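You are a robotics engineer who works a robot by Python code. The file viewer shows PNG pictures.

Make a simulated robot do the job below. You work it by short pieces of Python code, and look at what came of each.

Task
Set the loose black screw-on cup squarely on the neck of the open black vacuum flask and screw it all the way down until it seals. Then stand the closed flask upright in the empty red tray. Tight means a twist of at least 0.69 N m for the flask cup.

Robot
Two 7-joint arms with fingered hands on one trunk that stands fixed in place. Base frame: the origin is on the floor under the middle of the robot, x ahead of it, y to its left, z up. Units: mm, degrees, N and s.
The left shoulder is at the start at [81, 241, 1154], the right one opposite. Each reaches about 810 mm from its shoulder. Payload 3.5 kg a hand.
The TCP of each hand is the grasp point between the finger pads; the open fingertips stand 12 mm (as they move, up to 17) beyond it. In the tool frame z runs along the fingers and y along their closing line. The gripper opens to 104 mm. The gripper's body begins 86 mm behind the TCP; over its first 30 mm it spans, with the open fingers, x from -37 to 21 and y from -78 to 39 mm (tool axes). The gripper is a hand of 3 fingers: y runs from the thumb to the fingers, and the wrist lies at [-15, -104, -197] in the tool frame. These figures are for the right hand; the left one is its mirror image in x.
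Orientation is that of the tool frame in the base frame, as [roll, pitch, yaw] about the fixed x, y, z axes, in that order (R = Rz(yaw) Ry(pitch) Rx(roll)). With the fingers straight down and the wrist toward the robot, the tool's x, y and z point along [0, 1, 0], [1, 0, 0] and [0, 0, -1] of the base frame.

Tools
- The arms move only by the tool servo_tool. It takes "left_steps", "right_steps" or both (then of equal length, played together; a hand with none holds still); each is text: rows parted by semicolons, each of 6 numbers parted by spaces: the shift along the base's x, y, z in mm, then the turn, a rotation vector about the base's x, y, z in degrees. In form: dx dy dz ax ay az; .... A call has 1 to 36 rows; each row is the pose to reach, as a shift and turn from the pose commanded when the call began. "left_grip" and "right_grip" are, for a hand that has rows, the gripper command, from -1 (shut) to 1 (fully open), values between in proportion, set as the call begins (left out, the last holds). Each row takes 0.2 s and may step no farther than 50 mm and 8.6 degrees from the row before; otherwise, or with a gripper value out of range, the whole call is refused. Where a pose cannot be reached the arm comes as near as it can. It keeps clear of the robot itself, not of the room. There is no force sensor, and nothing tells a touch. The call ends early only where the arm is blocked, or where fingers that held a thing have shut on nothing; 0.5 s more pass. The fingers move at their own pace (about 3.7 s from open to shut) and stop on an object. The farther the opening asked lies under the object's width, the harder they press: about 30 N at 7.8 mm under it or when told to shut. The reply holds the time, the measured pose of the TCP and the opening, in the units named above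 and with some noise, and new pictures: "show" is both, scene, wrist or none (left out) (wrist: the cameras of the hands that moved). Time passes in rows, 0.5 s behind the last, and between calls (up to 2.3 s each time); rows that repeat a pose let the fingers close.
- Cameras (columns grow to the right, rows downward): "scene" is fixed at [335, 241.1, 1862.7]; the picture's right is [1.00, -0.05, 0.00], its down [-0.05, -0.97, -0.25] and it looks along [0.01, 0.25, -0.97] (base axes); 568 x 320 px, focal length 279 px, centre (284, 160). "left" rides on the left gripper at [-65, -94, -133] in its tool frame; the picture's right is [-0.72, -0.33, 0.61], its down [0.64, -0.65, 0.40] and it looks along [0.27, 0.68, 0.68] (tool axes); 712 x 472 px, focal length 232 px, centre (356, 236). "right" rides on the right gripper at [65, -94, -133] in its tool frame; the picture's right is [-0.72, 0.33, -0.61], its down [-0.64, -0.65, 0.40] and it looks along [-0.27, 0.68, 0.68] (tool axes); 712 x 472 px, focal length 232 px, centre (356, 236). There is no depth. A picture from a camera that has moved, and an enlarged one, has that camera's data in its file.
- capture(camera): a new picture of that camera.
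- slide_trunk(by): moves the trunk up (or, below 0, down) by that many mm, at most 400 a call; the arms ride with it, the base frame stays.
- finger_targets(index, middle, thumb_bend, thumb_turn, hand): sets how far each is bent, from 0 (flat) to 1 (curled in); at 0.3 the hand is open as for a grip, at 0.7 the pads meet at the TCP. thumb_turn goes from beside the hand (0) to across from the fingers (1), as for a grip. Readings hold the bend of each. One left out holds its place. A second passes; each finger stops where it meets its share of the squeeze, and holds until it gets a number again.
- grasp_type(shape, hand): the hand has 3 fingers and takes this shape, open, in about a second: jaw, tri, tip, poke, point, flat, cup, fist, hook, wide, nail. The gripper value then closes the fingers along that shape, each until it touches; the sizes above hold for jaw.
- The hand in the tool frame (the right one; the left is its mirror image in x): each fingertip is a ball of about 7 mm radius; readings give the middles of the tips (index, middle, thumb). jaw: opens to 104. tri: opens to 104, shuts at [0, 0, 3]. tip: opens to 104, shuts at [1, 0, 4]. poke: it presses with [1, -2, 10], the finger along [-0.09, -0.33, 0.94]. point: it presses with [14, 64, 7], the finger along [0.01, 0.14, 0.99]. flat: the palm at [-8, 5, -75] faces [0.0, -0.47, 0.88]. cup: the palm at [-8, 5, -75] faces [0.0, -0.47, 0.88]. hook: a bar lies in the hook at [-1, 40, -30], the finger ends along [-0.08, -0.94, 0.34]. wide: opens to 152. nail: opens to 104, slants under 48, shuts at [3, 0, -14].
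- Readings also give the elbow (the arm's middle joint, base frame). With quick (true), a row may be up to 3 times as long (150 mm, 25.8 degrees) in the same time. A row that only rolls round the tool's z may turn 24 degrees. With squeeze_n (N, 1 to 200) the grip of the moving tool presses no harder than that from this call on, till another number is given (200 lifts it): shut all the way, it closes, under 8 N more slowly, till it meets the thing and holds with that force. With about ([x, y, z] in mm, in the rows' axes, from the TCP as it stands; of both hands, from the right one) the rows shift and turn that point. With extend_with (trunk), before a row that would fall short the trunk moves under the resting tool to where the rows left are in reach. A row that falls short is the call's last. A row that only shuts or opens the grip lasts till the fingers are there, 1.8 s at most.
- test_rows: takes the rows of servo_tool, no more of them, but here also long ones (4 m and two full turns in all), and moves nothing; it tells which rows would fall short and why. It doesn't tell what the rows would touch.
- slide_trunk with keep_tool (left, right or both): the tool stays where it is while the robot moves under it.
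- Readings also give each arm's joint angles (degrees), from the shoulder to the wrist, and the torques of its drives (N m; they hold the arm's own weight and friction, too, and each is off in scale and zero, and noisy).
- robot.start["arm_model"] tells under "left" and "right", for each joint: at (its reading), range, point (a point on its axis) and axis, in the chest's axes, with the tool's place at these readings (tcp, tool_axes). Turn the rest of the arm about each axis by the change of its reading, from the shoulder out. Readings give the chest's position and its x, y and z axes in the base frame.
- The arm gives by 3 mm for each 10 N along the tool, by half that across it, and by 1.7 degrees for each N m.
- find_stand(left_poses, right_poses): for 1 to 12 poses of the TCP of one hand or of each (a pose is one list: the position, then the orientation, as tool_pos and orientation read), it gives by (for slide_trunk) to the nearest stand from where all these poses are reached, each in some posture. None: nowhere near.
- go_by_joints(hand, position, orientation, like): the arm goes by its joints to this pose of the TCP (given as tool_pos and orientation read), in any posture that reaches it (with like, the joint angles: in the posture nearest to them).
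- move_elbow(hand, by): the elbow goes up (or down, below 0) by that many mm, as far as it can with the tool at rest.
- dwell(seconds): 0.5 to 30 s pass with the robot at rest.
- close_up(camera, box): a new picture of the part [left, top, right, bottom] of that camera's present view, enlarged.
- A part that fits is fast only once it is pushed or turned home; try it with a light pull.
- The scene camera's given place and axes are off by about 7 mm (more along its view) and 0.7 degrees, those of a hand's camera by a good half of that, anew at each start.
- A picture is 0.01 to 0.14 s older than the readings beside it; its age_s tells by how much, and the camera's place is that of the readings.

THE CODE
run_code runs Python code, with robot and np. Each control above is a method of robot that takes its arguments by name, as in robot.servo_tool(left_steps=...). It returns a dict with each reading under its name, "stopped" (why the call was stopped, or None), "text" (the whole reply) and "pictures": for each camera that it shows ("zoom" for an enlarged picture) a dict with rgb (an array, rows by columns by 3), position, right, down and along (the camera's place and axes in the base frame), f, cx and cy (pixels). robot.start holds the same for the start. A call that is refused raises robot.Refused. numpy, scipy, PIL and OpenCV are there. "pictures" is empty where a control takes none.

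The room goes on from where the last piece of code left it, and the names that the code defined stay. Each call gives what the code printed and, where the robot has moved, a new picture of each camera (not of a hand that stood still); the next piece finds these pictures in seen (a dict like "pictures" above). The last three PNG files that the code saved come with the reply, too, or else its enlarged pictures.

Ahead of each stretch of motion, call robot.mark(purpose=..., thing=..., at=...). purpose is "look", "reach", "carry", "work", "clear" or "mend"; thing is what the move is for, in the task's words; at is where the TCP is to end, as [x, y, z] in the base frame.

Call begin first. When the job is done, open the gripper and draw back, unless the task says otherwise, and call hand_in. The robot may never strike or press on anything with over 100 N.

Request:
begin()

```text
The code runs in /workdir/runs/start0.
t: 0.0
left_tool_pos: [322.4, 471.6, 1137.1]
left_orientation: [-180.0, 0.0, 89.9]
left_gripper_width: 103.7
left_shape: jaw
left_bend: [0.3, 0.3, 0.3, 0.97]
left_fingertips: [[-6.3, 58.0, 2.7], [10.9, 58.8, 3.5], [0.0, -58.9, 1.5]]
left_joint angles: [-13.5, 75.1, 78.8, 121.4, 92.9, -108.8, 17.7]
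left_joint torques: [2.91, 8.64, 5.41, -1.43, -0.05, 0.45, 0.08]
left_elbow: [64.7, 537.7, 1106.1]
right_tool_pos: [542.6, 28.2, 1152.4]
right_orientation: [179.9, 0.0, 90.0]
right_gripper_width: 103.8
right_shape: jaw
right_bend: [0.3, 0.3, 0.3, 0.97]
right_fingertips: [[6.0, 57.6, 3.3], [-10.9, 60.1, 3.8], [0.1, -59.0, 2.1]]
right_joint angles: [126.8, 6.3, -87.8, 80.2, -99.9, 89.4, -106.2]
right_joint torques: [12.93, 2.26, 5.78, -2.11, -0.48, 0.03, -0.01]
right_elbow: [350.4, -243.7, 1296.0]
trunk travel left (down, up): [-252.0, 502.0]
chest position: [60.8, -0.1, 1157.8]
chest axes: [[0.9856, 0.0, -0.1692], [0.0, 1.0, 0.0], [0.1692, 0.0, 0.9856]]
at 0 s; pictures: scene, right, left
```

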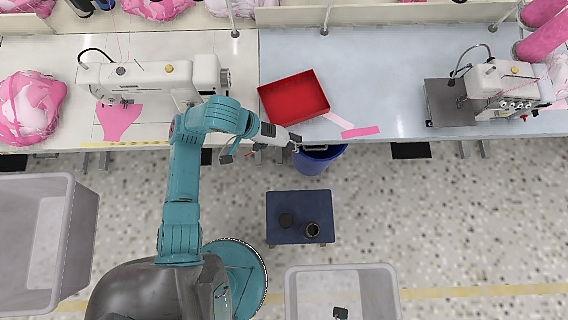

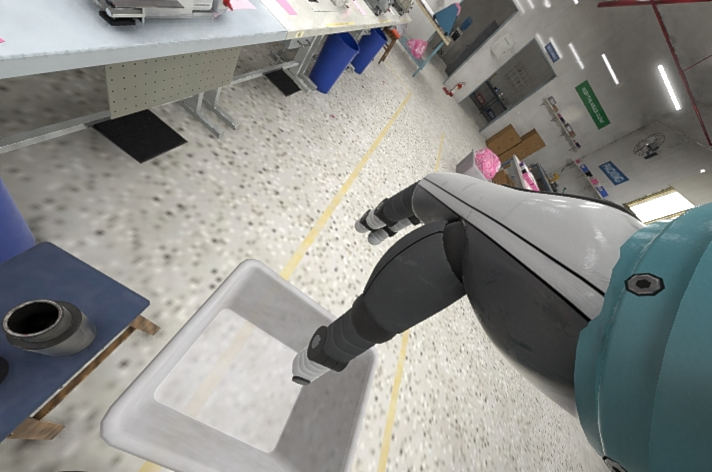

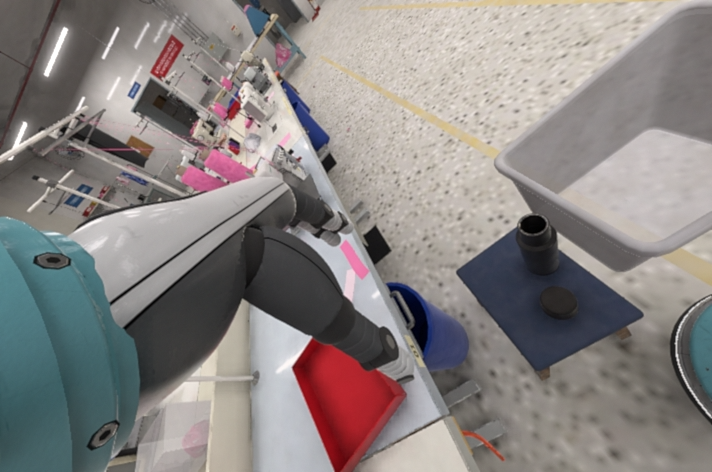

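```python
import numpy as np, json
from PIL import Image
S=robot.start
print(S.keys())
for k,p in S['pictures'].items():
    print(k,{a:(np.round(b,4).tolist() if a!='rgb' else b.shape) for a,b in p.items()})
print(json.dumps(S['arm_model']))
z1=robot.close_up(camera='scene',box=[255,180,345,255])
z2=robot.close_up(camera='left',box=[490,195,610,335])
z3=robot.close_up(camera='right',box=[0,280,120,400])
print(z1['text'])
for z in (z1,z2,z3):
    for k,p in z['pictures'].items():
        print(k,{a:(np.round(b,4).tolist() if a!='rgb' else b.shape) for a,b in p.items()})
```

```text
dict_keys(['stopped', 'text', 't', 'left_tool_pos', 'left_orientation', 'left_gripper_width', 'left_shape', 'left_bend', 'left_fingertips', 'left_joint angles', 'left_joint torques', 'left_elbow', 'right_tool_pos', 'right_orientation', 'right_gripper_width', 'right_shape', 'right_bend', 'right_fingertips', 'right_joint angles', 'right_joint torques', 'right_elbow', 'trunk travel left (down, up)', 'chest position', 'chest axes', 'pictures', 'arm_model'])
scene {'position': [335.0, 241.1, 1862.7], 'right': [0.9989, -0.0477, 0.0], 'down': [-0.0461, -0.9663, -0.2534], 'along': [0.0121, 0.2531, -0.9674], 'f': 279.2, 'cx': 284.0, 'cy': 160.0, 'age_s': 0.031, 'rgb': (320, 568, 3)}
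right {'position': [446.9, 95.7, 1285.6], 'right': [0.3258, -0.7197, 0.6131], 'down': [-0.6529, -0.6403, -0.4046], 'along': [0.6838, -0.2685, -0.6785], 'f': 232.5, 'cx': 356.0, 'cy': 236.0, 'age_s': 0.053, 'rgb': (472, 712, 3)}
left {'position': [226.8, 406.1, 1270.4], 'right': [-0.3271, -0.7193, -0.6128], 'down': [-0.6521, 0.6412, -0.4045], 'along': [0.6839, 0.2674, -0.6788], 'f': 232.5, 'cx': 356.0, 'cy': 236.0, 'age_s': 0.044, 'rgb': (472, 712, 3)}
{"left": {"at": [-13.53, 75.13, 78.76, 121.4, 92.94, -108.83, 17.69], "range": [[-66.0, 170.0], [-23.0, 147.0], [-147.0, 147.0], [2.0, 144.0], [-164.0, 164.0], [-115.0, 115.0], [-172.0, 172.0]], "point": [[20.0, 173.5, 0.0], [20.0, 240.5, 0.0], [14.6, 328.0, -22.6], [13.7, 539.3, -50.1], [52.5, 541.0, 35.1], [124.8, 486.3, 201.3], [164.9, 486.3, 163.6]], "axis": [[0.0, -1.0, 0.0], [0.9723, 0.0, -0.2339], [0.06, -0.9665, 0.2495], [0.9095, -0.05, -0.4126], [-0.3823, 0.2887, -0.8778], [-0.2094, -0.9523, -0.222], [-0.7284, 0.0005, 0.6851]], "slides": [false, false, false, false, false, false, false], "tcp": [261.2, 471.2, 24.6], "tool_axes": [[0.0013, 1.0, 0.0007], [0.9855, -0.0014, 0.1695], [0.1695, 0.0005, -0.9855]]}, "right": {"at": [126.8, 6.26, -87.75, 80.16, -99.9, 89.45, -106.23], "range": [[-66.0, 170.0], [-23.0, 147.0], [-147.0, 147.0], [2.0, 144.0], [-164.0, 164.0], [-115.0, 115.0], [-172.0, 172.0]], "point": [[20.0, -173.5, 0.0], [20.0, -240.5, 0.0], [92.0, -250.4, 53.9], [261.9, -244.9, 182.4], [301.8, -167.3, 216.3], [339.5, 14.4, 253.6], [379.5, 14.4, 215.9]], "axis": [[0.0, -1.0, 0.0], [0.599, 0.0, -0.8008], [0.796, -0.1091, 0.5954], [-0.602, -0.039, 0.7976], [0.1989, 0.96, 0.197], [-0.6583, 0.2798, -0.6988], [0.7279, 0.0, -0.6857]], "slides": [false, false, false, false, false, false, false], "tcp": [475.7, 29.5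, 76.8], "tool_axes": [[0.0003, 1.0, 0.0002], [0.9857, -0.0003, 0.1686], [0.1686, 0.0002, -0.9857]]}}
4.27 times; it has an f, cx and cy of its own
zoom {'position': [335.0, 241.1, 1862.7], 'right': [0.9989, -0.0477, 0.0], 'down': [-0.0461, -0.9663, -0.2534], 'along': [0.0121, 0.2531, -0.9674], 'f': 1191.4, 'cx': 215.7, 'cy': -85.3, 'age_s': 0.031, 'rgb': (320, 568, 3)}
zoom {'position': [226.8, 406.1, 1270.4], 'right': [-0.3271, -0.7193, -0.6128], 'down': [-0.6521, 0.6412, -0.4045], 'along': [0.6839, 0.2674, -0.6788], 'f': 783.9, 'cx': -298.1, 'cy': 138.2, 'age_s': 0.044, 'rgb': (472, 712, 3)}
zoom {'position': [446.9, 95.7, 1285.6], 'right': [0.3258, -0.7197, 0.6131], 'down': [-0.6529, -0.6403, -0.4046], 'along': [0.6838, -0.2685, -0.6785], 'f': 914.5, 'cx': 1400.3, 'cy': -173.1, 'age_s': 0.053, 'rgb': (472, 712, 3)}
at 0 s; pictures: 002_zoom.png, 003_zoom.png, 004_zoom.png
```

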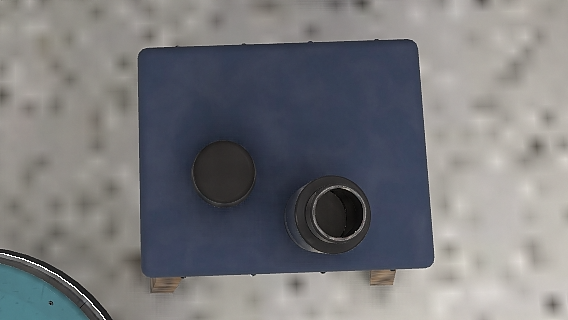

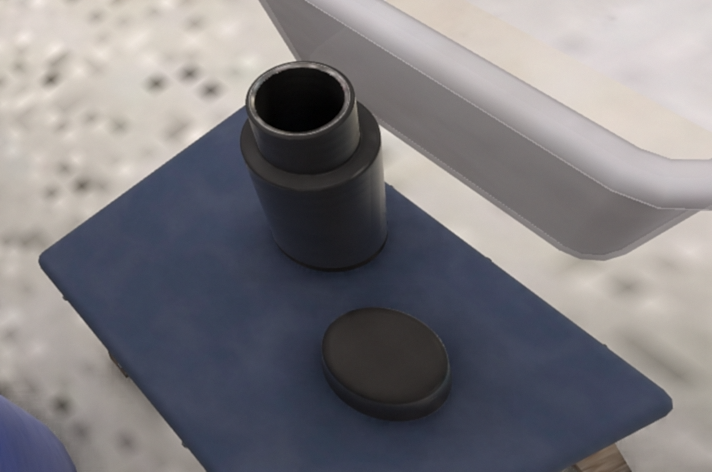

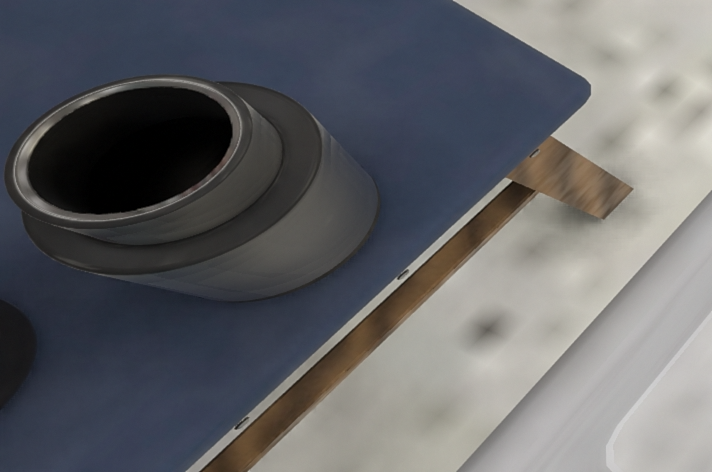

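```python
from scipy.spatial.transform import Rotation as Rot
from scipy.optimize import least_squares
import cv2
def ray(p,u,v):
    d=np.array(p['along'])+np.array(p['right'])*(u-p['cx'])/p['f']+np.array(p['down'])*(v-p['cy'])/p['f']
    return np.array(p['position'],float), d/np.linalg.norm(d)
def proj(p,X):
    X=np.atleast_2d(X)-np.array(p['position'])
    z=X@np.array(p['along'])
    return np.stack([p['cx']+p['f']*(X@np.array(p['right']))/z,p['cy']+p['f']*(X@np.array(p['down']))/z],-1)
def tri(obs):
    A=np.zeros((3,3));b=np.zeros(3);R=[]
    for p,u,v in obs:
        o,d=ray(p,u,v);M=np.eye(3)-np.outer(d,d);A+=M;b+=M@o;R.append((o,M))
    X=np.linalg.solve(A,b)
    return np.round(X,1),[round(float(np.linalg.norm(M@(X-o))),1) for o,M in R]
def onz(p,u,v,z):
    o,d=ray(p,u,v);return o+d*(z-o[2])/d[2]
Z1,Z2,Z3=[z['pictures']['zoom'] for z in (z1,z2,z3)]
print('mouth',tri([(Z1,339,213),(Z2,300,98),(Z3,128,149)]))
print('cup',tri([(Z1,224,172),(Z2,386,355)]))
print('tbl corner +x -y',tri([(Z1,433,266),(Z3,594,88)]))
print('tbl corner +x +y',tri([(Z1,416,40),(Z2,38,259)]))
print('tbl corner -x -y',tri([(Z1,142,277),(Z2,675,404)]))
z4=robot.close_up(camera='scene',box=[245,55,395,155])
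z5=robot.close_up(camera='left',box=[270,320,470,472])
Z4=z4['pictures']['zoom'];Z5=z5['pictures']['zoom']
```

```text
mouth (array([447. , 255.4, 743.8]), [7.5, 3.7, 4.3])
cup (array([348.8, 300.7, 517.9]), [2.4, 2.4])
tbl corner +x -y (array([556.5, 191.5, 587.3]), [0.3, 0.3])
tbl corner +x +y (array([584.5, 448.6, 456.1]), [4.7, 4.7])
tbl corner -x -y (array([252.6, 191.6, 448.4]), [4.2, 4.2])
at 0 s; pictures: 005_zoom.png, 006_zoom.png
```

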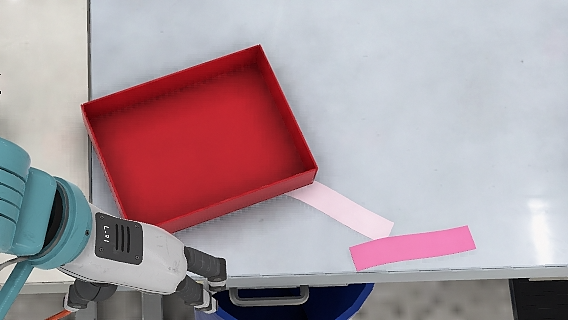

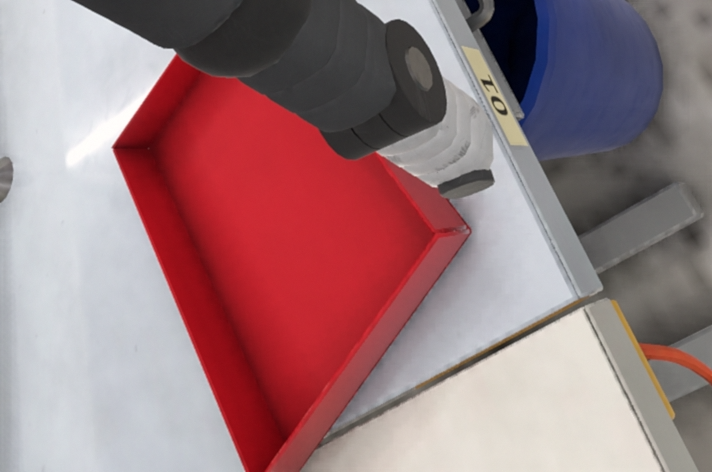

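```python
def zoom(cam,box):
    return robot.close_up(camera=cam,box=box)['pictures']['zoom']
A1=zoom('scene',[270,205,330,243])
A2=zoom('left',[500,208,580,280])
A3=zoom('left',[525,278,595,326])
for p in (A1,A2,A3): print(p['f'],p['cx'],p['cy'])
def save(p,name,s=1,gamma=0.6):
    im=(255*(p['rgb']/255.)**gamma).astype(np.uint8)
    im=cv2.resize(im,None,fx=s,fy=s,interpolation=cv2.INTER_CUBIC)
    Image.fromarray(im).save(name)
save(A1,'a1.png',2);save(A2,'a2.png',2);save(A3,'a3.png',2)
```

```text
2351.4 149.3 -378.9
1524.2 -850.2 183.6
2286.3 -1650.0 -413.0
at 0 s; pictures: a1.png, a2.png, a3.png
```

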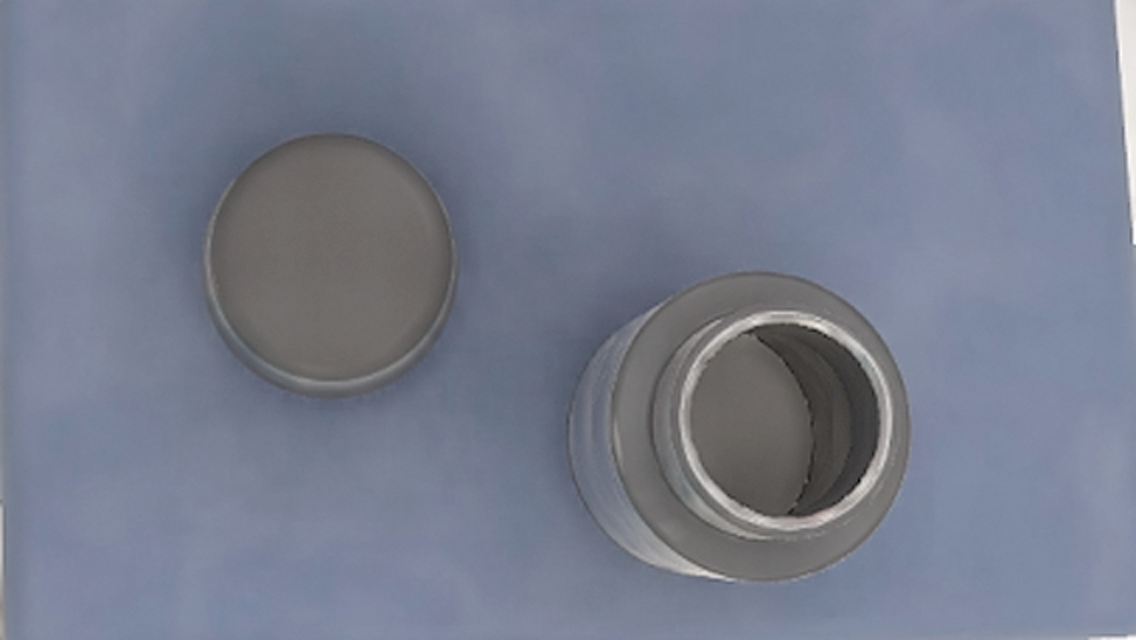

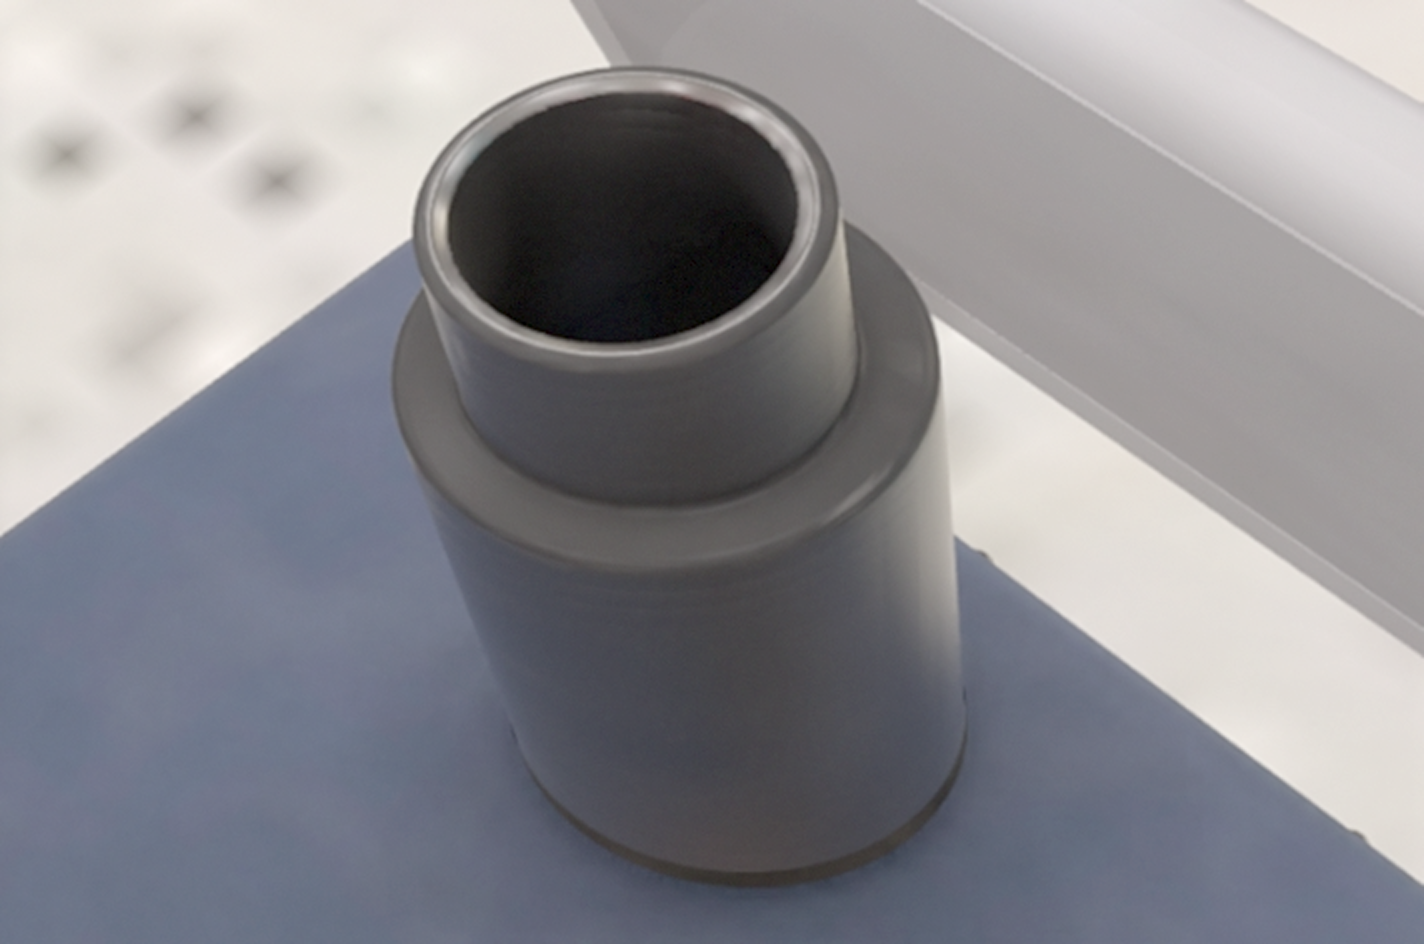

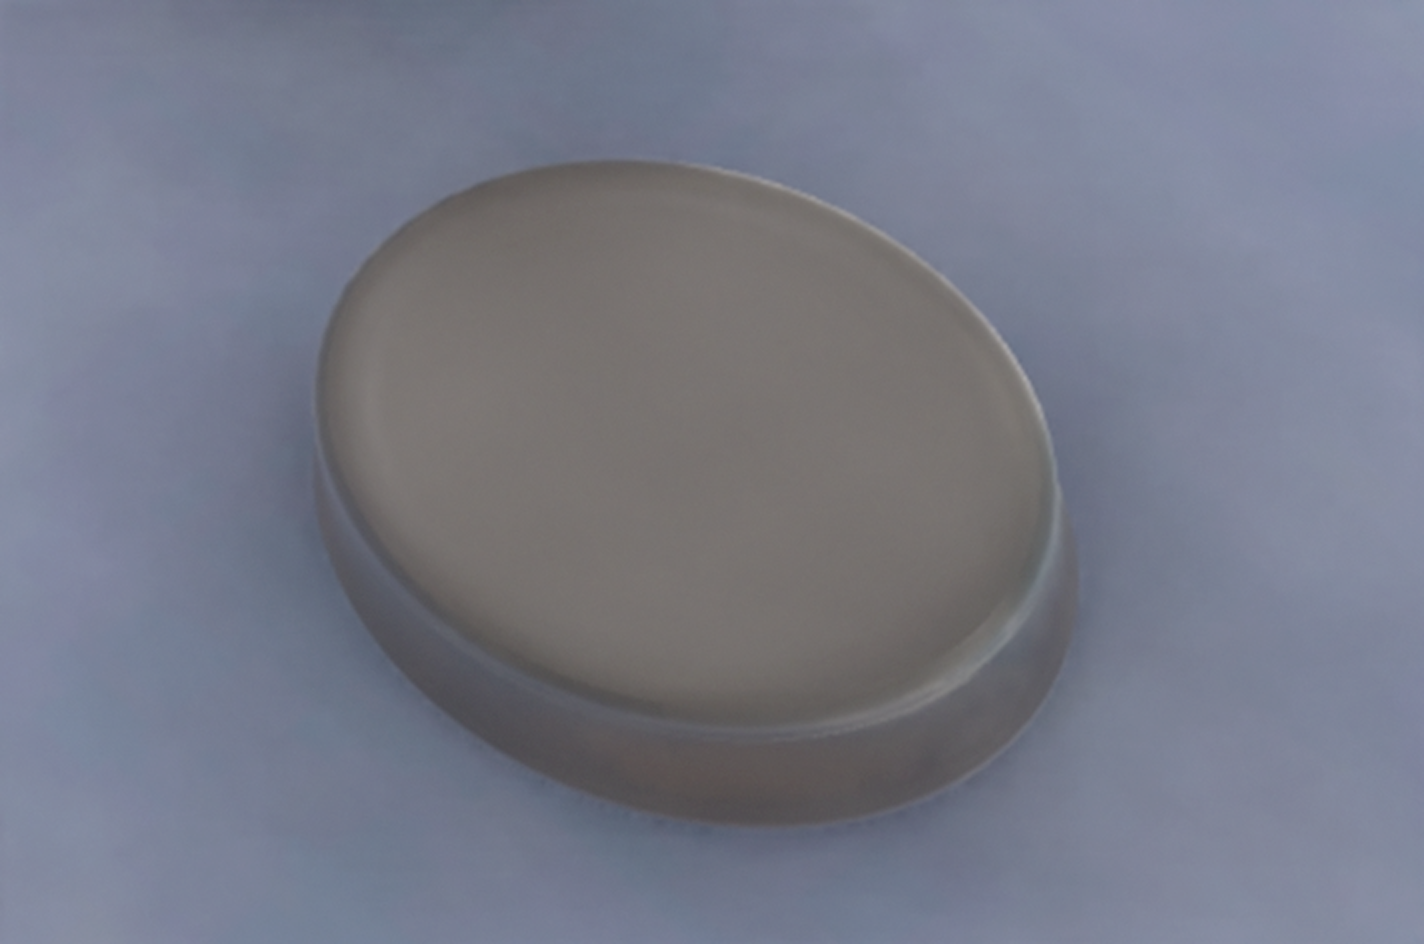

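```python
A4=zoom('right',[0,290,105,390])
A5=zoom('left',[450,215,650,385])
A6=zoom('scene',[240,180,410,320])
save(A4,'a4.png',2);save(A5,'a5.png',2);save(A6,'a6.png',2,0.8)
```

```text
at 0 s; pictures: a4.png, a5.png, a6.png
```

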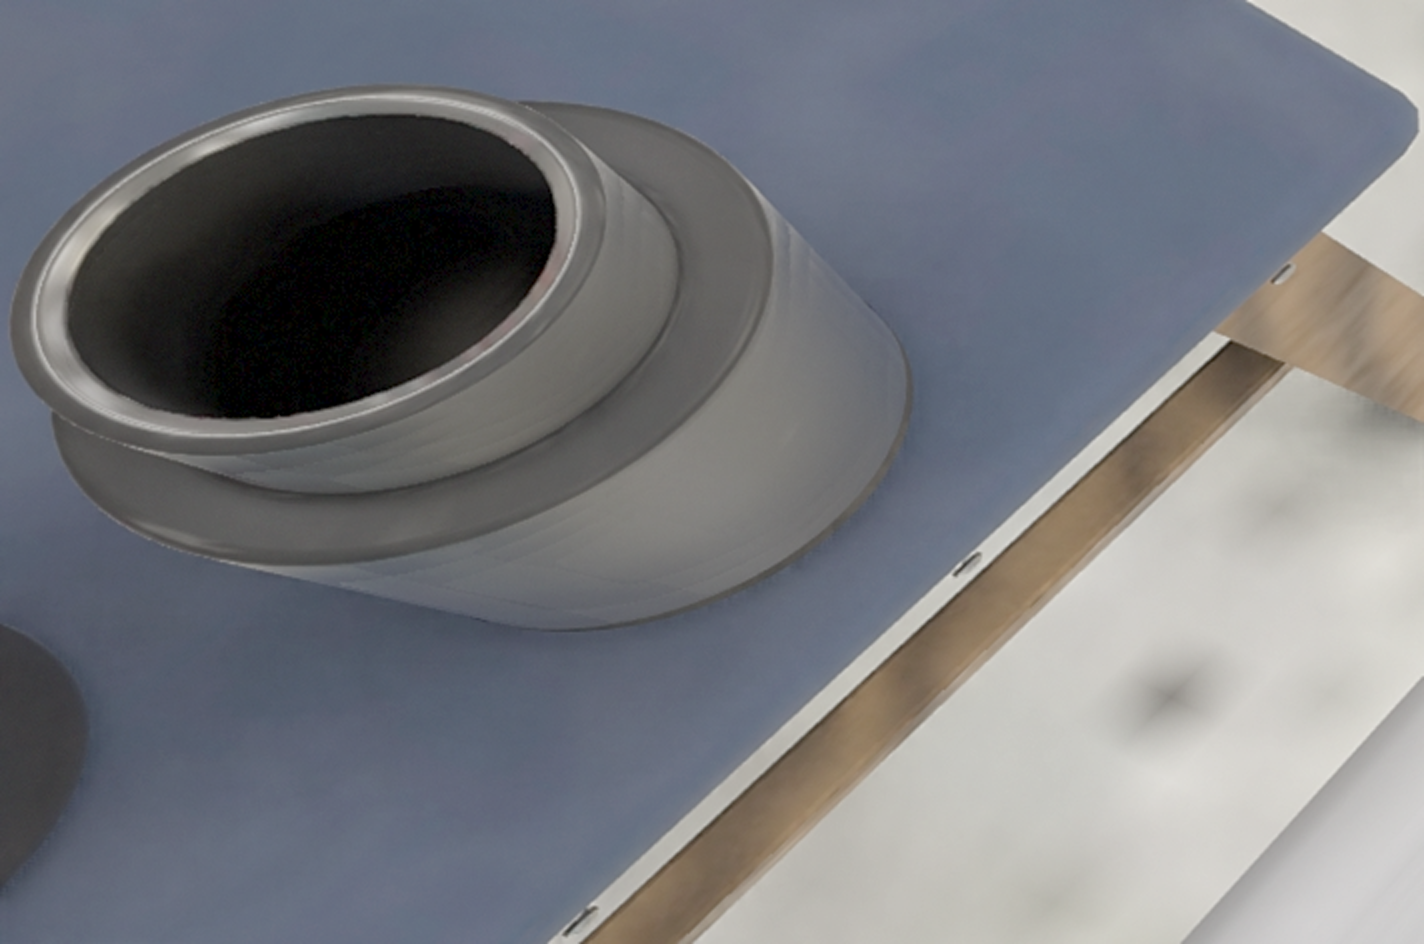

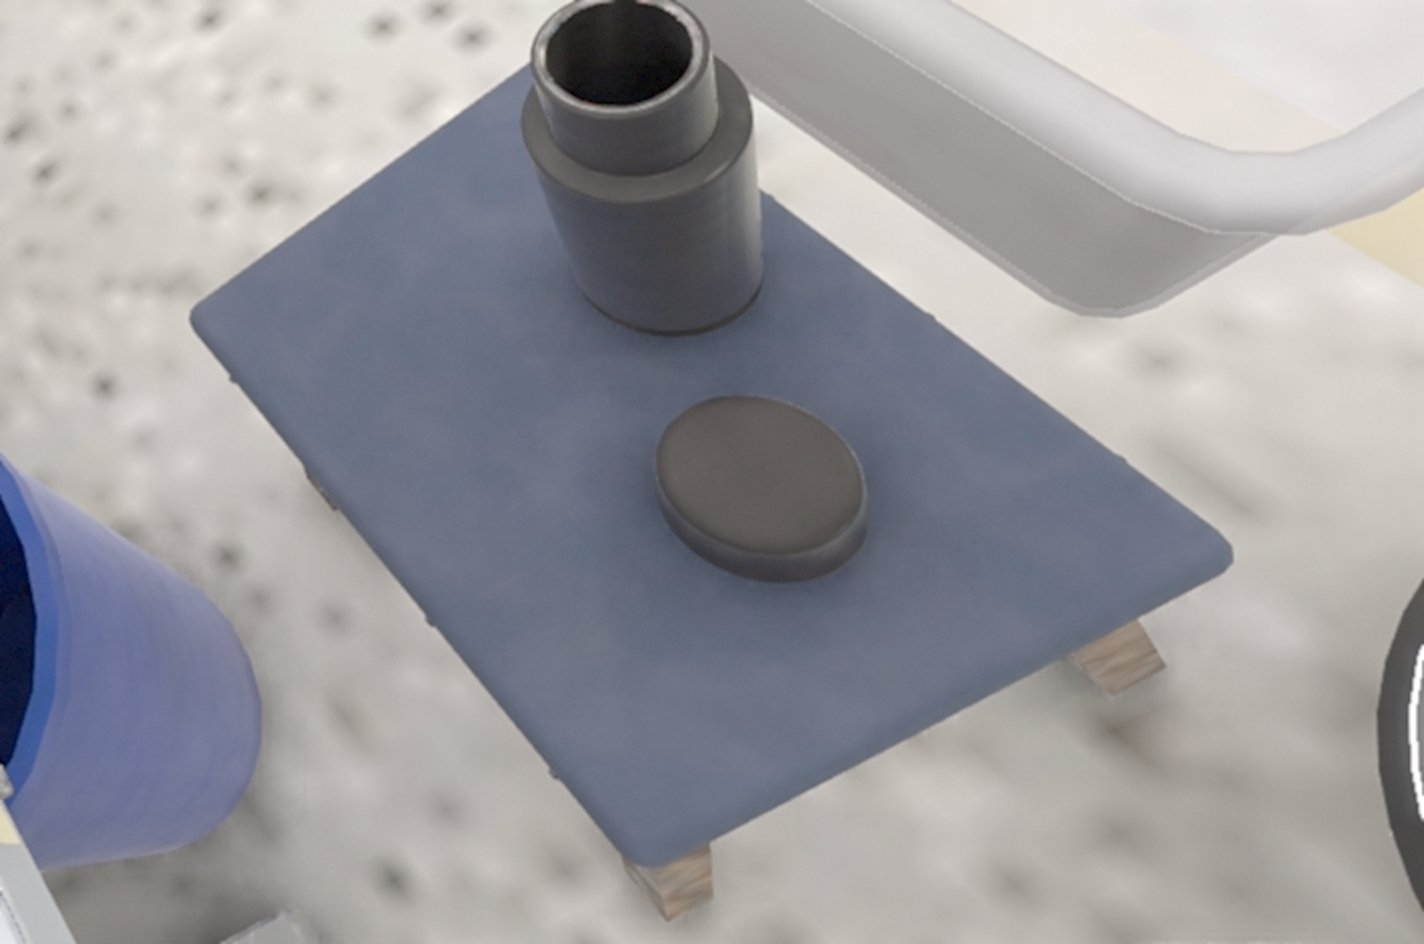

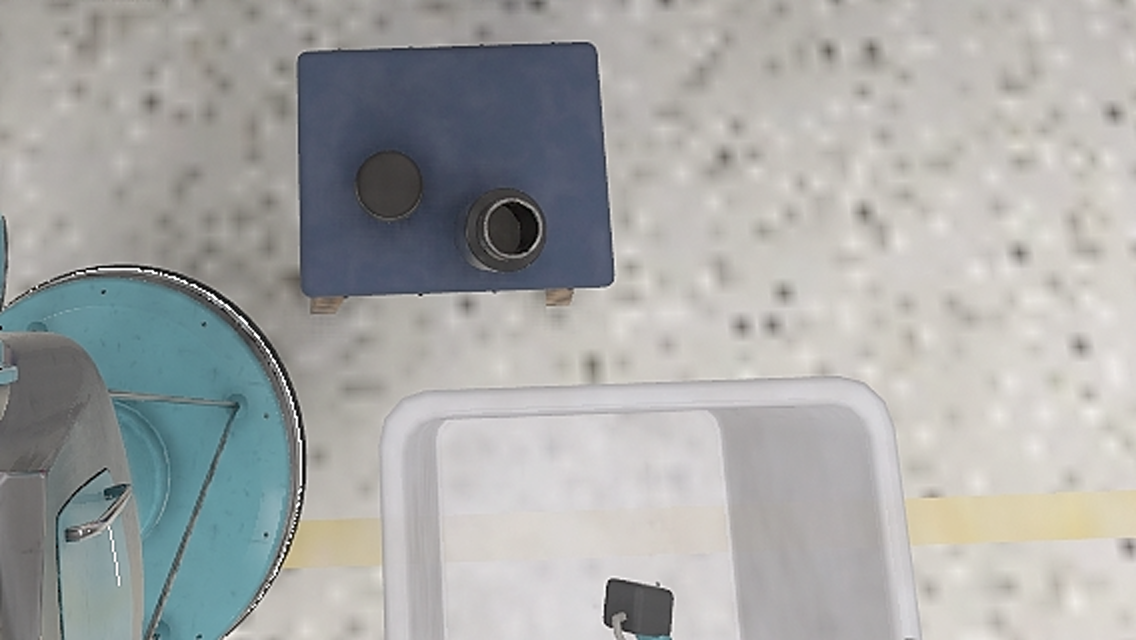

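```python
def corr(p,e):
    # e: 3 shift (camera axes, mm), 3 rot (camera axes, deg)
    M=np.array([p['right'],p['down'],p['along']],float).T
    M2=M@Rot.from_rotvec(np.radians(e[3:])).as_matrix()
    q=dict(p);q['position']=np.array(p['position'])+M@e[:3]
    q['right'],q['down'],q['along']=M2.T
    return q
TH=np.linspace(0,2*np.pi,241)
def circ(x,y,z,r): return np.stack([x+r*np.cos(TH),y+r*np.sin(TH),np.full_like(TH,z)],-1)
def dpoly(P,pts):
    a=P[:-1];b=P[1:];ab=b-a;out=[]
    for q in pts:
        t=np.clip(((q-a)*ab).sum(1)/(ab*ab).sum(1),0,1)
        c=a+t[:,None]*ab;d=np.linalg.norm(c-q,axis=1);i=d.argmin()
        s=np.sign(ab[i,0]*(q-a[i])[1]-ab[i,1]*(q-a[i])[0])
        out.append(s*d[i])
    return np.array(out)
h=lambda L:np.array(L,float)/2
C=[('in','scene',A1,h([(692,420),(785,324),(879,420),(785,517),(720,352),(852,352),(852,488),(718,487)])),
('in','left',A2,h([(449,225),(635,91),(797,215),(610,342),(500,131),(760,139),(740,301),(490,303)])),
('in','right',A4,h([(67,320),(385,114),(556,215),(240,418),(200,160),(500,138),(450,361),(110,385)])),
('out','left',A2,h([(414,230),(640,66),(841,220),(610,373)])),
('out','right',A4,h([(10,325),(390,85),(606,210),(240,453)])),
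('nb','left',A2,h([(660,507),(500,453),(800,464),(858,360),(465,410)])),
('nb','right',A4,h([(350,493),(680,265),(600,402),(500,460)])),
('nb','scene',A1,h([(653,420),(760,539)])),
('sh','left',A2,h([(392,380),(940,370),(660,573),(500,535),(860,508)])),
('sh','right',A4,h([(772,250),(300,565),(600,478),(53,420),(560,102)])),
('sh','scene',A1,h([(910,425),(760,271),(760,582),(612,430)])),
('bot','left',A2,h([(760,886),(967,730),(600,843),(900,845)])),
('bot','right',A4,h([(912,390),(570,631),(800,555),(700,606)])),
('bot','scene',A1,h([(567,435),(600,525)])),
('ct','left',A3,h([(317,390),(620,159),(1058,500),(760,735),(850,213),(420,213),(450,635),(960,685)])),
('ct','scene',A1,h([(205,258),(330,132),(457,258),(330,385)])),
('cb','left',A3,h([(770,827),(1079,590),(500,750),(1000,752),(370,630)])),
('cb','scene',A1,h([(330,399)])),
('cb','right',A4,h([(88,730),(45,840)])),
]
PT={'r1':[('scene',Z1,177,45),('left',A5,553/2,774/2)],
'r2':[('scene',Z1,244,43),('left',A5,215,311)],
'r4':[('scene',Z1,377,39),('left',A5,116.5,189.5)],
'r5':[('scene',Z1,183,277),('left',A5,562,229.5)],
'r6':[('scene',Z1,253,274),('left',A5,465.5,158),('right',A4,290.5,460)],
'r7':[('scene',Z1,323,272),('left',A5,385.5,98),('right',A4,483.5,282)],
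'r8':[('scene',Z1,393,270),('right',A4,641.5,136.5)],
'f1':[('scene',A6,371,162.5),('left',A2,139,90)],
'f2':[('scene',A6,386,162.5),('left',A2,96.5,58.5)],
'f3':[('scene',A6,392.5,146),('left',A2,34,77.5)],
't1':[('scene',Z4,261,44),('left',Z5,113,148)]}
G0=dict(fx=447,fy=255,zt=744,rin=22,rout=28,zs=690,rn=28,zs2=688,rb=38,z0=500,cx=349,cy=300,zc=525,rc=35,zr=480)
def circles(g):
    return dict([('in',circ(g['fx'],g['fy'],g['zt'],g['rin'])),('out',circ(g['fx'],g['fy'],g['zt']-1.5,g['rout'])),('nb',circ(g['fx'],g['fy'],g['zs'],g['rn'])),('sh',circ(g['fx'],g['fy'],g['zs2'],g['rb'])),('bot',circ(g['fx'],g['fy'],g['z0']+1,g['rb'])),('ct',circ(g['cx'],g['cy'],g['zc']-1.5,g['rc'])),('cb',circ(g['cx'],g['cy'],g['z0'],g['rc']))])
CAM=['scene','left','right']
SIG={'scene':np.array([4,4,8,.45,.45,.45]),'left':np.array([2.3,2.3,4,.25,.25,.25]),'right':np.array([2.3,2.3,4,.25,.25,.25])}
FIX=[]
def bundle():
    keys=list(G0);pk=list(PT)
    x0=np.concatenate([np.zeros(18),[G0[k] for k in keys]]+[tri([(p,u,v) for c,p,u,v in PT[k]])[0] for k in pk])
    def un(x):
        E={c:x[6*i:6*i+6] for i,c in enumerate(CAM)}
        g=dict(zip(keys,x[18:18+len(keys)]));P=dict(zip(pk,x[18+len(keys):].reshape(-1,3)))
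        return E,g,P
    def res(x):
        E,g,P=un(x);r=[E[c]/SIG[c] for c in CAM];cs=circles(g)
        for n,c,p,pts in C:
            r.append(dpoly(proj(corr(p,E[c]),cs[n]),pts)/max(1.2,p['f']*0.001))
        for k in pk:
            for c,p,u,v in PT[k]:
                r.append((proj(corr(p,E[c]),P[k])[0]-[u,v])/max(1.2,p['f']*0.0015))
            if k[0]=='f': r.append([P[k][2]/2])
            if k[0]=='r': r.append([(P[k][2]-g['zr'])/2])
        for c,p,u,v,X,s in FIX:
            r.append((proj(corr(p,E[c]),X)[0]-[u,v])/s)
        return np.concatenate(r)
    s=least_squares(res,x0,loss='soft_l1',x_scale='jac')
    cov=np.linalg.pinv(s.jac.T@s.jac);sd=np.sqrt(np.diag(cov))
    E,g,P=un(s.x)
    print('rms',np.sqrt(np.mean(s.fun**2)),'max',np.abs(s.fun).max())
    for c in CAM: print(c,np.round(E[c],2))
    print({k:(round(g[k],1),round(sd[18+i],1)) for i,k in enumerate(keys)})
    print({k:np.round(v).tolist() for k,v in P.items()})
    return E,g,P
np.set_printoptions(suppress=True,linewidth=160,legacy='1.25')
E,g,P=bundle()
```

```text
rms 0.8634028101860282 max 4.424961666117183
scene [-1.   -3.53 -3.32  0.39 -0.12 -0.83]
left [-0.24  0.1   1.61 -0.24 -0.11  0.36]
right [0.46 1.16 2.37 0.01 0.32 0.01]
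{'fx': (451.5, 2.9), 'fy': (260.0, 2.2), 'zt': (725.4, 4.6), 'rin': (22.0, 0.2), 'rout': (27.0, 0.2), 'zs': (667.8, 5.1), 'rn': (27.2, 0.3), 'zs2': (664.0, 5.0), 'rb': (37.2, 0.3), 'z0': (471.7, 7.1), 'cx': (347.5, 2.9), 'cy': (310.7, 2.2), 'zc': (527.7, 6.6), 'rc': (35.4, 0.4), 'zr': (457.8, 6.9)}
{'r1': [298.0, 463.0, 458.0], 'r2': [377.0, 463.0, 458.0], 'r4': [536.0, 462.0, 458.0], 'r5': [297.0, 199.0, 458.0], 'r6': [377.0, 200.0, 458.0], 'r7': [456.0, 200.0, 458.0], 'r8': [535.0, 199.0, 458.0], 'f1': [838.0, 128.0, 0.0], 'f2': [881.0, 129.0, 0.0], 'f3': [902.0, 170.0, 0.0], 't1': [483.0, 933.0, 806.0]}
at 0 s; pictures: none, as the robot has not moved
```

```python
cs=lambda p:corr(p,E['scene']);cl=lambda p:corr(p,E['left']);cr=lambda p:corr(p,E['right'])
P0=S['pictures']
for z in (806,):
    print([np.round(onz(cs(Z4),u,v,z)) for u,v in [(81,104),(261,44),(317,168)]], np.round(onz(cl(Z5),434,233,z)))
print('bench corner',tri([(cs(Z4),91,281),(cl(Z5),580,297)]))
for z in (740,750,760,770):
    print(z,'tray bottom corner',np.round(onz(cl(Z5),470,231,z)),np.round(onz(cs(Z4),313,184,z)),np.round(onz(cl(Z5),152,148,z)))
print('bench edge',np.round(onz(cs(Z4),300,273,755)),np.round(onz(cs(Z4),560,266,755)))
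# bin
print('bin far corner',tri([(cs(A6),872/2,388/2),(cl(P0['left']),495,163),(cr(P0['right']),250,259)]))
print('bin near corner',tri([(cs(A6),396/2,403/2),(cl(P0['left']),650,257),(cr(P0['right']),102,437)]))
def overlay(p,curves,name,s=2,gamma=0.6,pts=None):
    im=(255*(p['rgb']/255.)**gamma).astype(np.uint8)
    im=cv2.resize(im,None,fx=s,fy=s,interpolation=cv2.INTER_CUBIC)
    for c in curves:
        for q in (proj(p,c)*s)[::3]:
            if abs(q).max()<1e4: cv2.circle(im,(int(q[0]),int(q[1])),1,(255,255,0),-1)
    if pts is not None:
        for q in proj(p,pts)*s: cv2.drawMarker(im,(int(q[0]),int(q[1])),(255,0,0),cv2.MARKER_CROSS,12,1)
    Image.fromarray(im).save(name)
overlay(cl(A5),circles(g).values(),'o1.png');overlay(cs(A1),circles(g).values(),'o2.png');overlay(cr(A4),circles(g).values(),'o3.png')
```

```text
[array([240., 850., 806.]), array([483., 933., 806.]), array([545., 748., 806.])] [307. 667. 806.]
bench corner (array([249.4, 610.4, 782.2]), [1.3, 1.3])
740 tray bottom corner [308. 677. 740.] [551. 756. 740.] [494. 955. 740.]
750 tray bottom corner [307. 672. 750.] [549. 751. 750.] [489. 945. 750.]
760 tray bottom corner [305. 667. 760.] [547. 747. 760.] [484. 935. 760.]
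770 tray bottom corner [304. 662. 770.] [545. 742. 770.] [479. 924. 770.]
bench edge [521. 623. 755.] [864. 621. 755.]
bin far corner (array([847.4,  87.2, 442.3]), [1.8, 2.1, 1.1])
bin near corner (array([341.2,  82.8, 432.9]), [9.6, 3.2, 12.7])
at 0 s; pictures: o1.png, o2.png, o3.png
```

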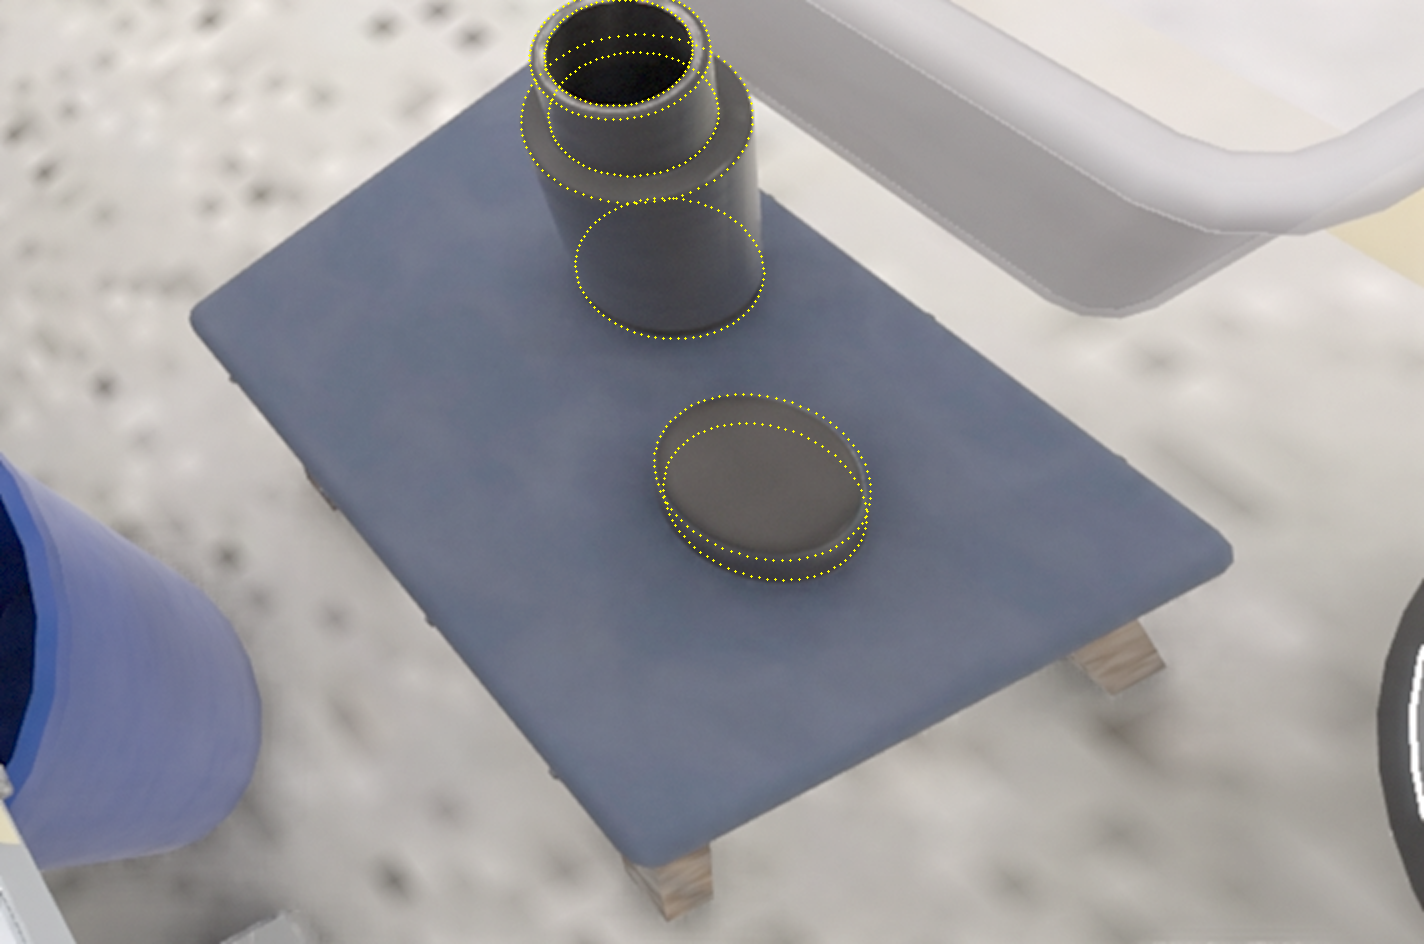

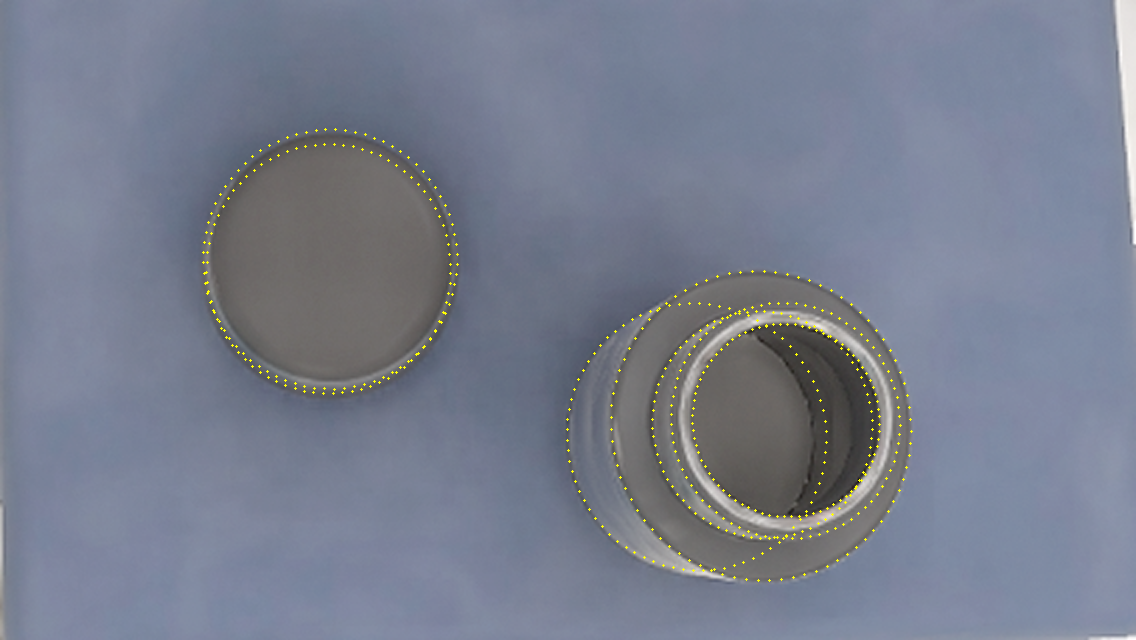

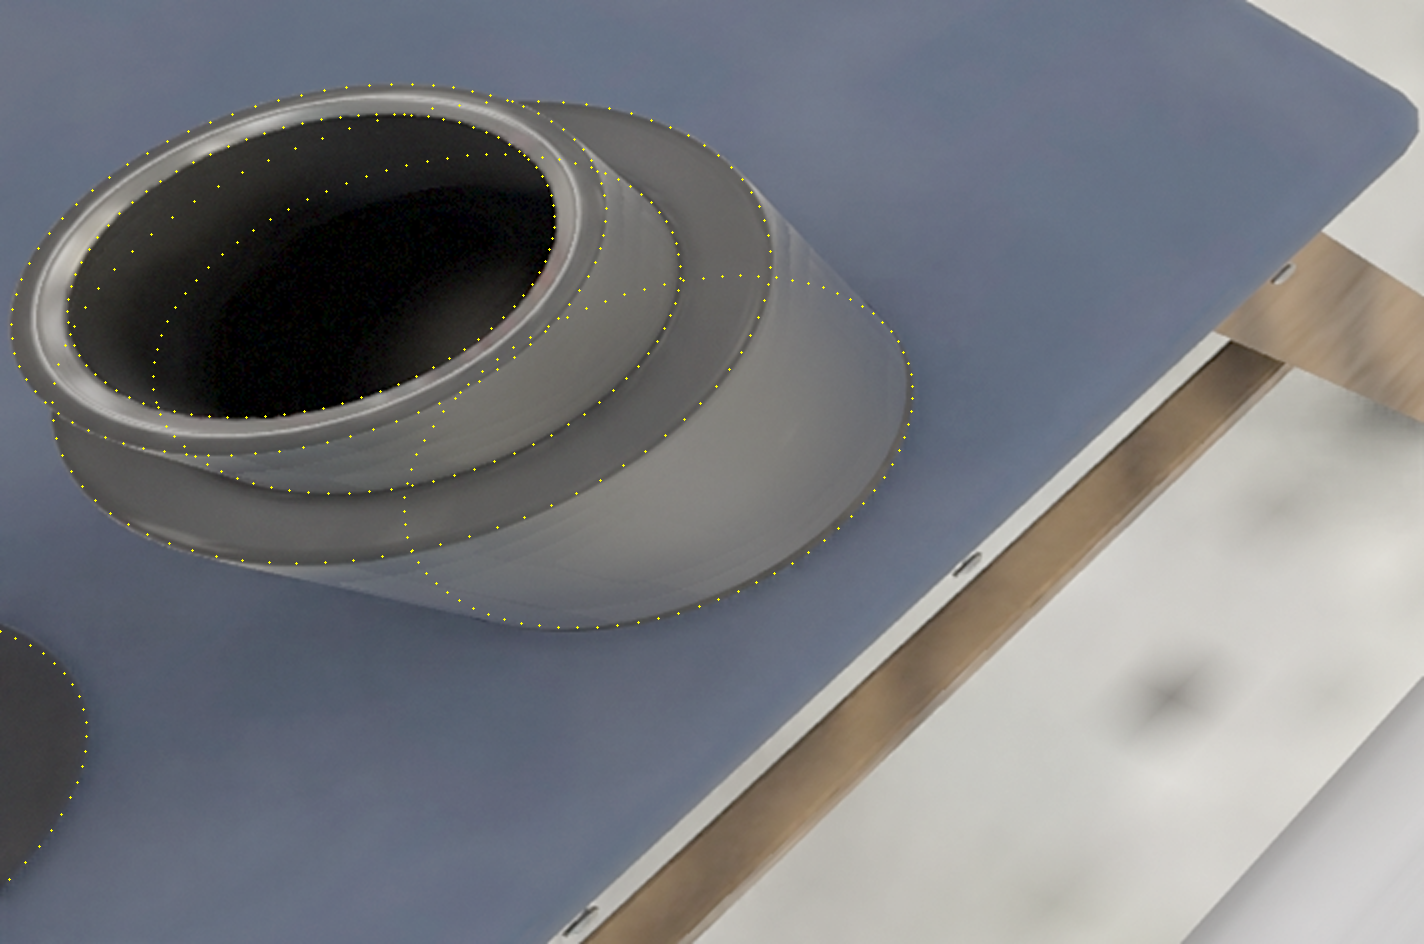

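```python
AM=S['arm_model']
def fk(hand,q,full=False):
    m=AM[hand];R=np.eye(3);t=np.zeros(3);pts=[];axs=[]
    for i in range(7):
        a=np.array(m['axis'][i]);a=a/np.linalg.norm(a);p=np.array(m['point'][i])
        pts.append(R@p+t);axs.append(R@a)
        Ri=Rot.from_rotvec(a*np.radians(q[i]-m['at'][i])).as_matrix()
        t=R@(p-Ri@p)+t;R=R@Ri
    T=R@np.array(m['tcp'])+t;A=R@np.array(m['tool_axes']).T
    return (T,A,np.array(pts),np.array(axs)) if full else (T,A)
def Rof(o): return Rot.from_euler('xyz',o,degrees=True).as_matrix()
def eul(R): return np.round(Rot.from_matrix(R).as_euler('xyz',degrees=True),2).tolist()
def Rdown(yaw): return Rof([180,0,yaw])
def Rside(az,pitch):
    a,p=np.radians([az,pitch])
    z=np.array([np.cos(a)*np.cos(p),np.sin(a)*np.cos(p),-np.sin(p)]);y=np.array([np.sin(a),-np.cos(a),0]);return np.stack([np.cross(y,z),y,z],1)
Cp=np.array(S['chest position']);Ca=np.array(S['chest axes']).T
for hd in ('left','right'):
    T,A=fk(hd,S[hd+'_joint angles']);print(Cp+Ca@T,eul(Ca@A))
for az in (60,75,90):
  for pt in (5,20,35):
    r=robot.find_stand(left_poses=[[347,311,505,180,0,90],[451,260,790,180,0,90]],right_poses=[[451,260,610]+eul(Rside(az,pt))])
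    print(az,pt,r['text'])
for yaw in range(-180,180,30):
    r=robot.find_stand(left_poses=[[347,311,505,180,0,yaw],[451,260,790,180,0,yaw],[451,260,710,180,0,yaw]])
    print(yaw,r['text'])
```

```text
[ 322.48207978  471.27251883 1138.11718251] [179.87, -0.01, 89.98]
[ 542.79918202   29.20734877 1152.79640355] [-179.98, -0.02, 89.96]
60 5 by: None
60 20 by: None
60 35 by: None
75 5 by: None
75 20 by: None
75 35 by: None
90 5 by: None
90 20 by: None
90 35 by: None
-180 by: -100.0
-150 by: -100.0
-120 by: -100.0
-90 by: -200.0
-60 by: -200.0
-30 by: -200.0
0 by: -100.0
30 by: -100.0
60 by: -100.0
90 by: -100.0
120 by: -100.0
150 by: -100.0
at 0 s; pictures: scene
```

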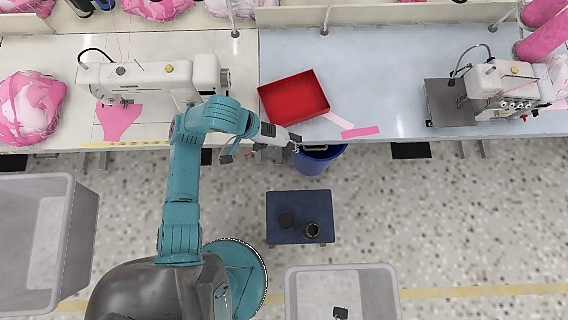

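```python
import time
t0=time.time()
for z in (600,635):
  for az in (30,60,75,90,105,120):
    print(z,az,[(pt,robot.find_stand(right_poses=[[451,260,z]+eul(Rside(az,pt))])['text']) for pt in (0,20,35,50)])
print(time.time()-t0)
for hd in ('left','right'):
    p=np.array(AM[hd]['point']);print(np.linalg.norm(p[3]-p[1]),np.linalg.norm(p[5]-p[3]))
    A=np.array(AM[hd]['tool_axes']);print(A@(p[5]-AM[hd]['tcp']),A@(p[6]-AM[hd]['tcp']),A@np.array(AM[hd]['axis'][6]))
```

```text
solution.py:74: UserWarning: Gimbal lock detected. Setting third angle to zero since it is not possible to uniquely determine all angles.
600 30 [(0, 'by: None'), (20, 'by: None'), (35, 'by: None'), (50, 'by: None')]
600 60 [(0, 'by: None'), (20, 'by: None'), (35, 'by: None'), (50, 'by: None')]
600 75 [(0, 'by: -200.0'), (20, 'by: None'), (35, 'by: None'), (50, 'by: -200.0')]
600 90 [(0, 'by: -200.0'), (20, 'by: None'), (35, 'by: None'), (50, 'by: -200.0')]
600 105 [(0, 'by: -200.0'), (20, 'by: -200.0'), (35, 'by: -200.0'), (50, 'by: -200.0')]
600 120 [(0, 'by: -200.0'), (20, 'by: -200.0'), (35, 'by: -200.0'), (50, 'by: -200.0')]
635 30 [(0, 'by: None'), (20, 'by: None'), (35, 'by: None'), (50, 'by: None')]
635 60 [(0, 'by: None'), (20, 'by: None'), (35, 'by: None'), (50, 'by: None')]
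635 75 [(0, 'by: None'), (20, 'by: None'), (35, 'by: None'), (50, 'by: -200.0')]
635 90 [(0, 'by: -200.0'), (20, 'by: -200.0'), (35, 'by: -200.0'), (50, 'by: -200.0')]
635 105 [(0, 'by: -200.0'), (20, 'by: -200.0'), (35, 'by: -200.0'), (50, 'by: -200.0')]
635 120 [(0, 'by: -200.0'), (20, 'by: -200.0'), (35, 'by: -200.0'), (50, 'by: -200.0')]
8.35682988166809
303.03653245112207 279.91814875066603
[  15.04637 -104.49269 -197.2501 ] [  15.07211  -71.36429 -153.2998 ] [ 0.00003265 -0.60171445 -0.7986296 ]
302.99295371344857 279.87084521257304
[ -15.1055  -104.43933 -197.2381 ] [ -15.10104  -71.36755 -153.33321] [0.00008123 0.60188201 0.79861843]
at 0 s; pictures: scene
```

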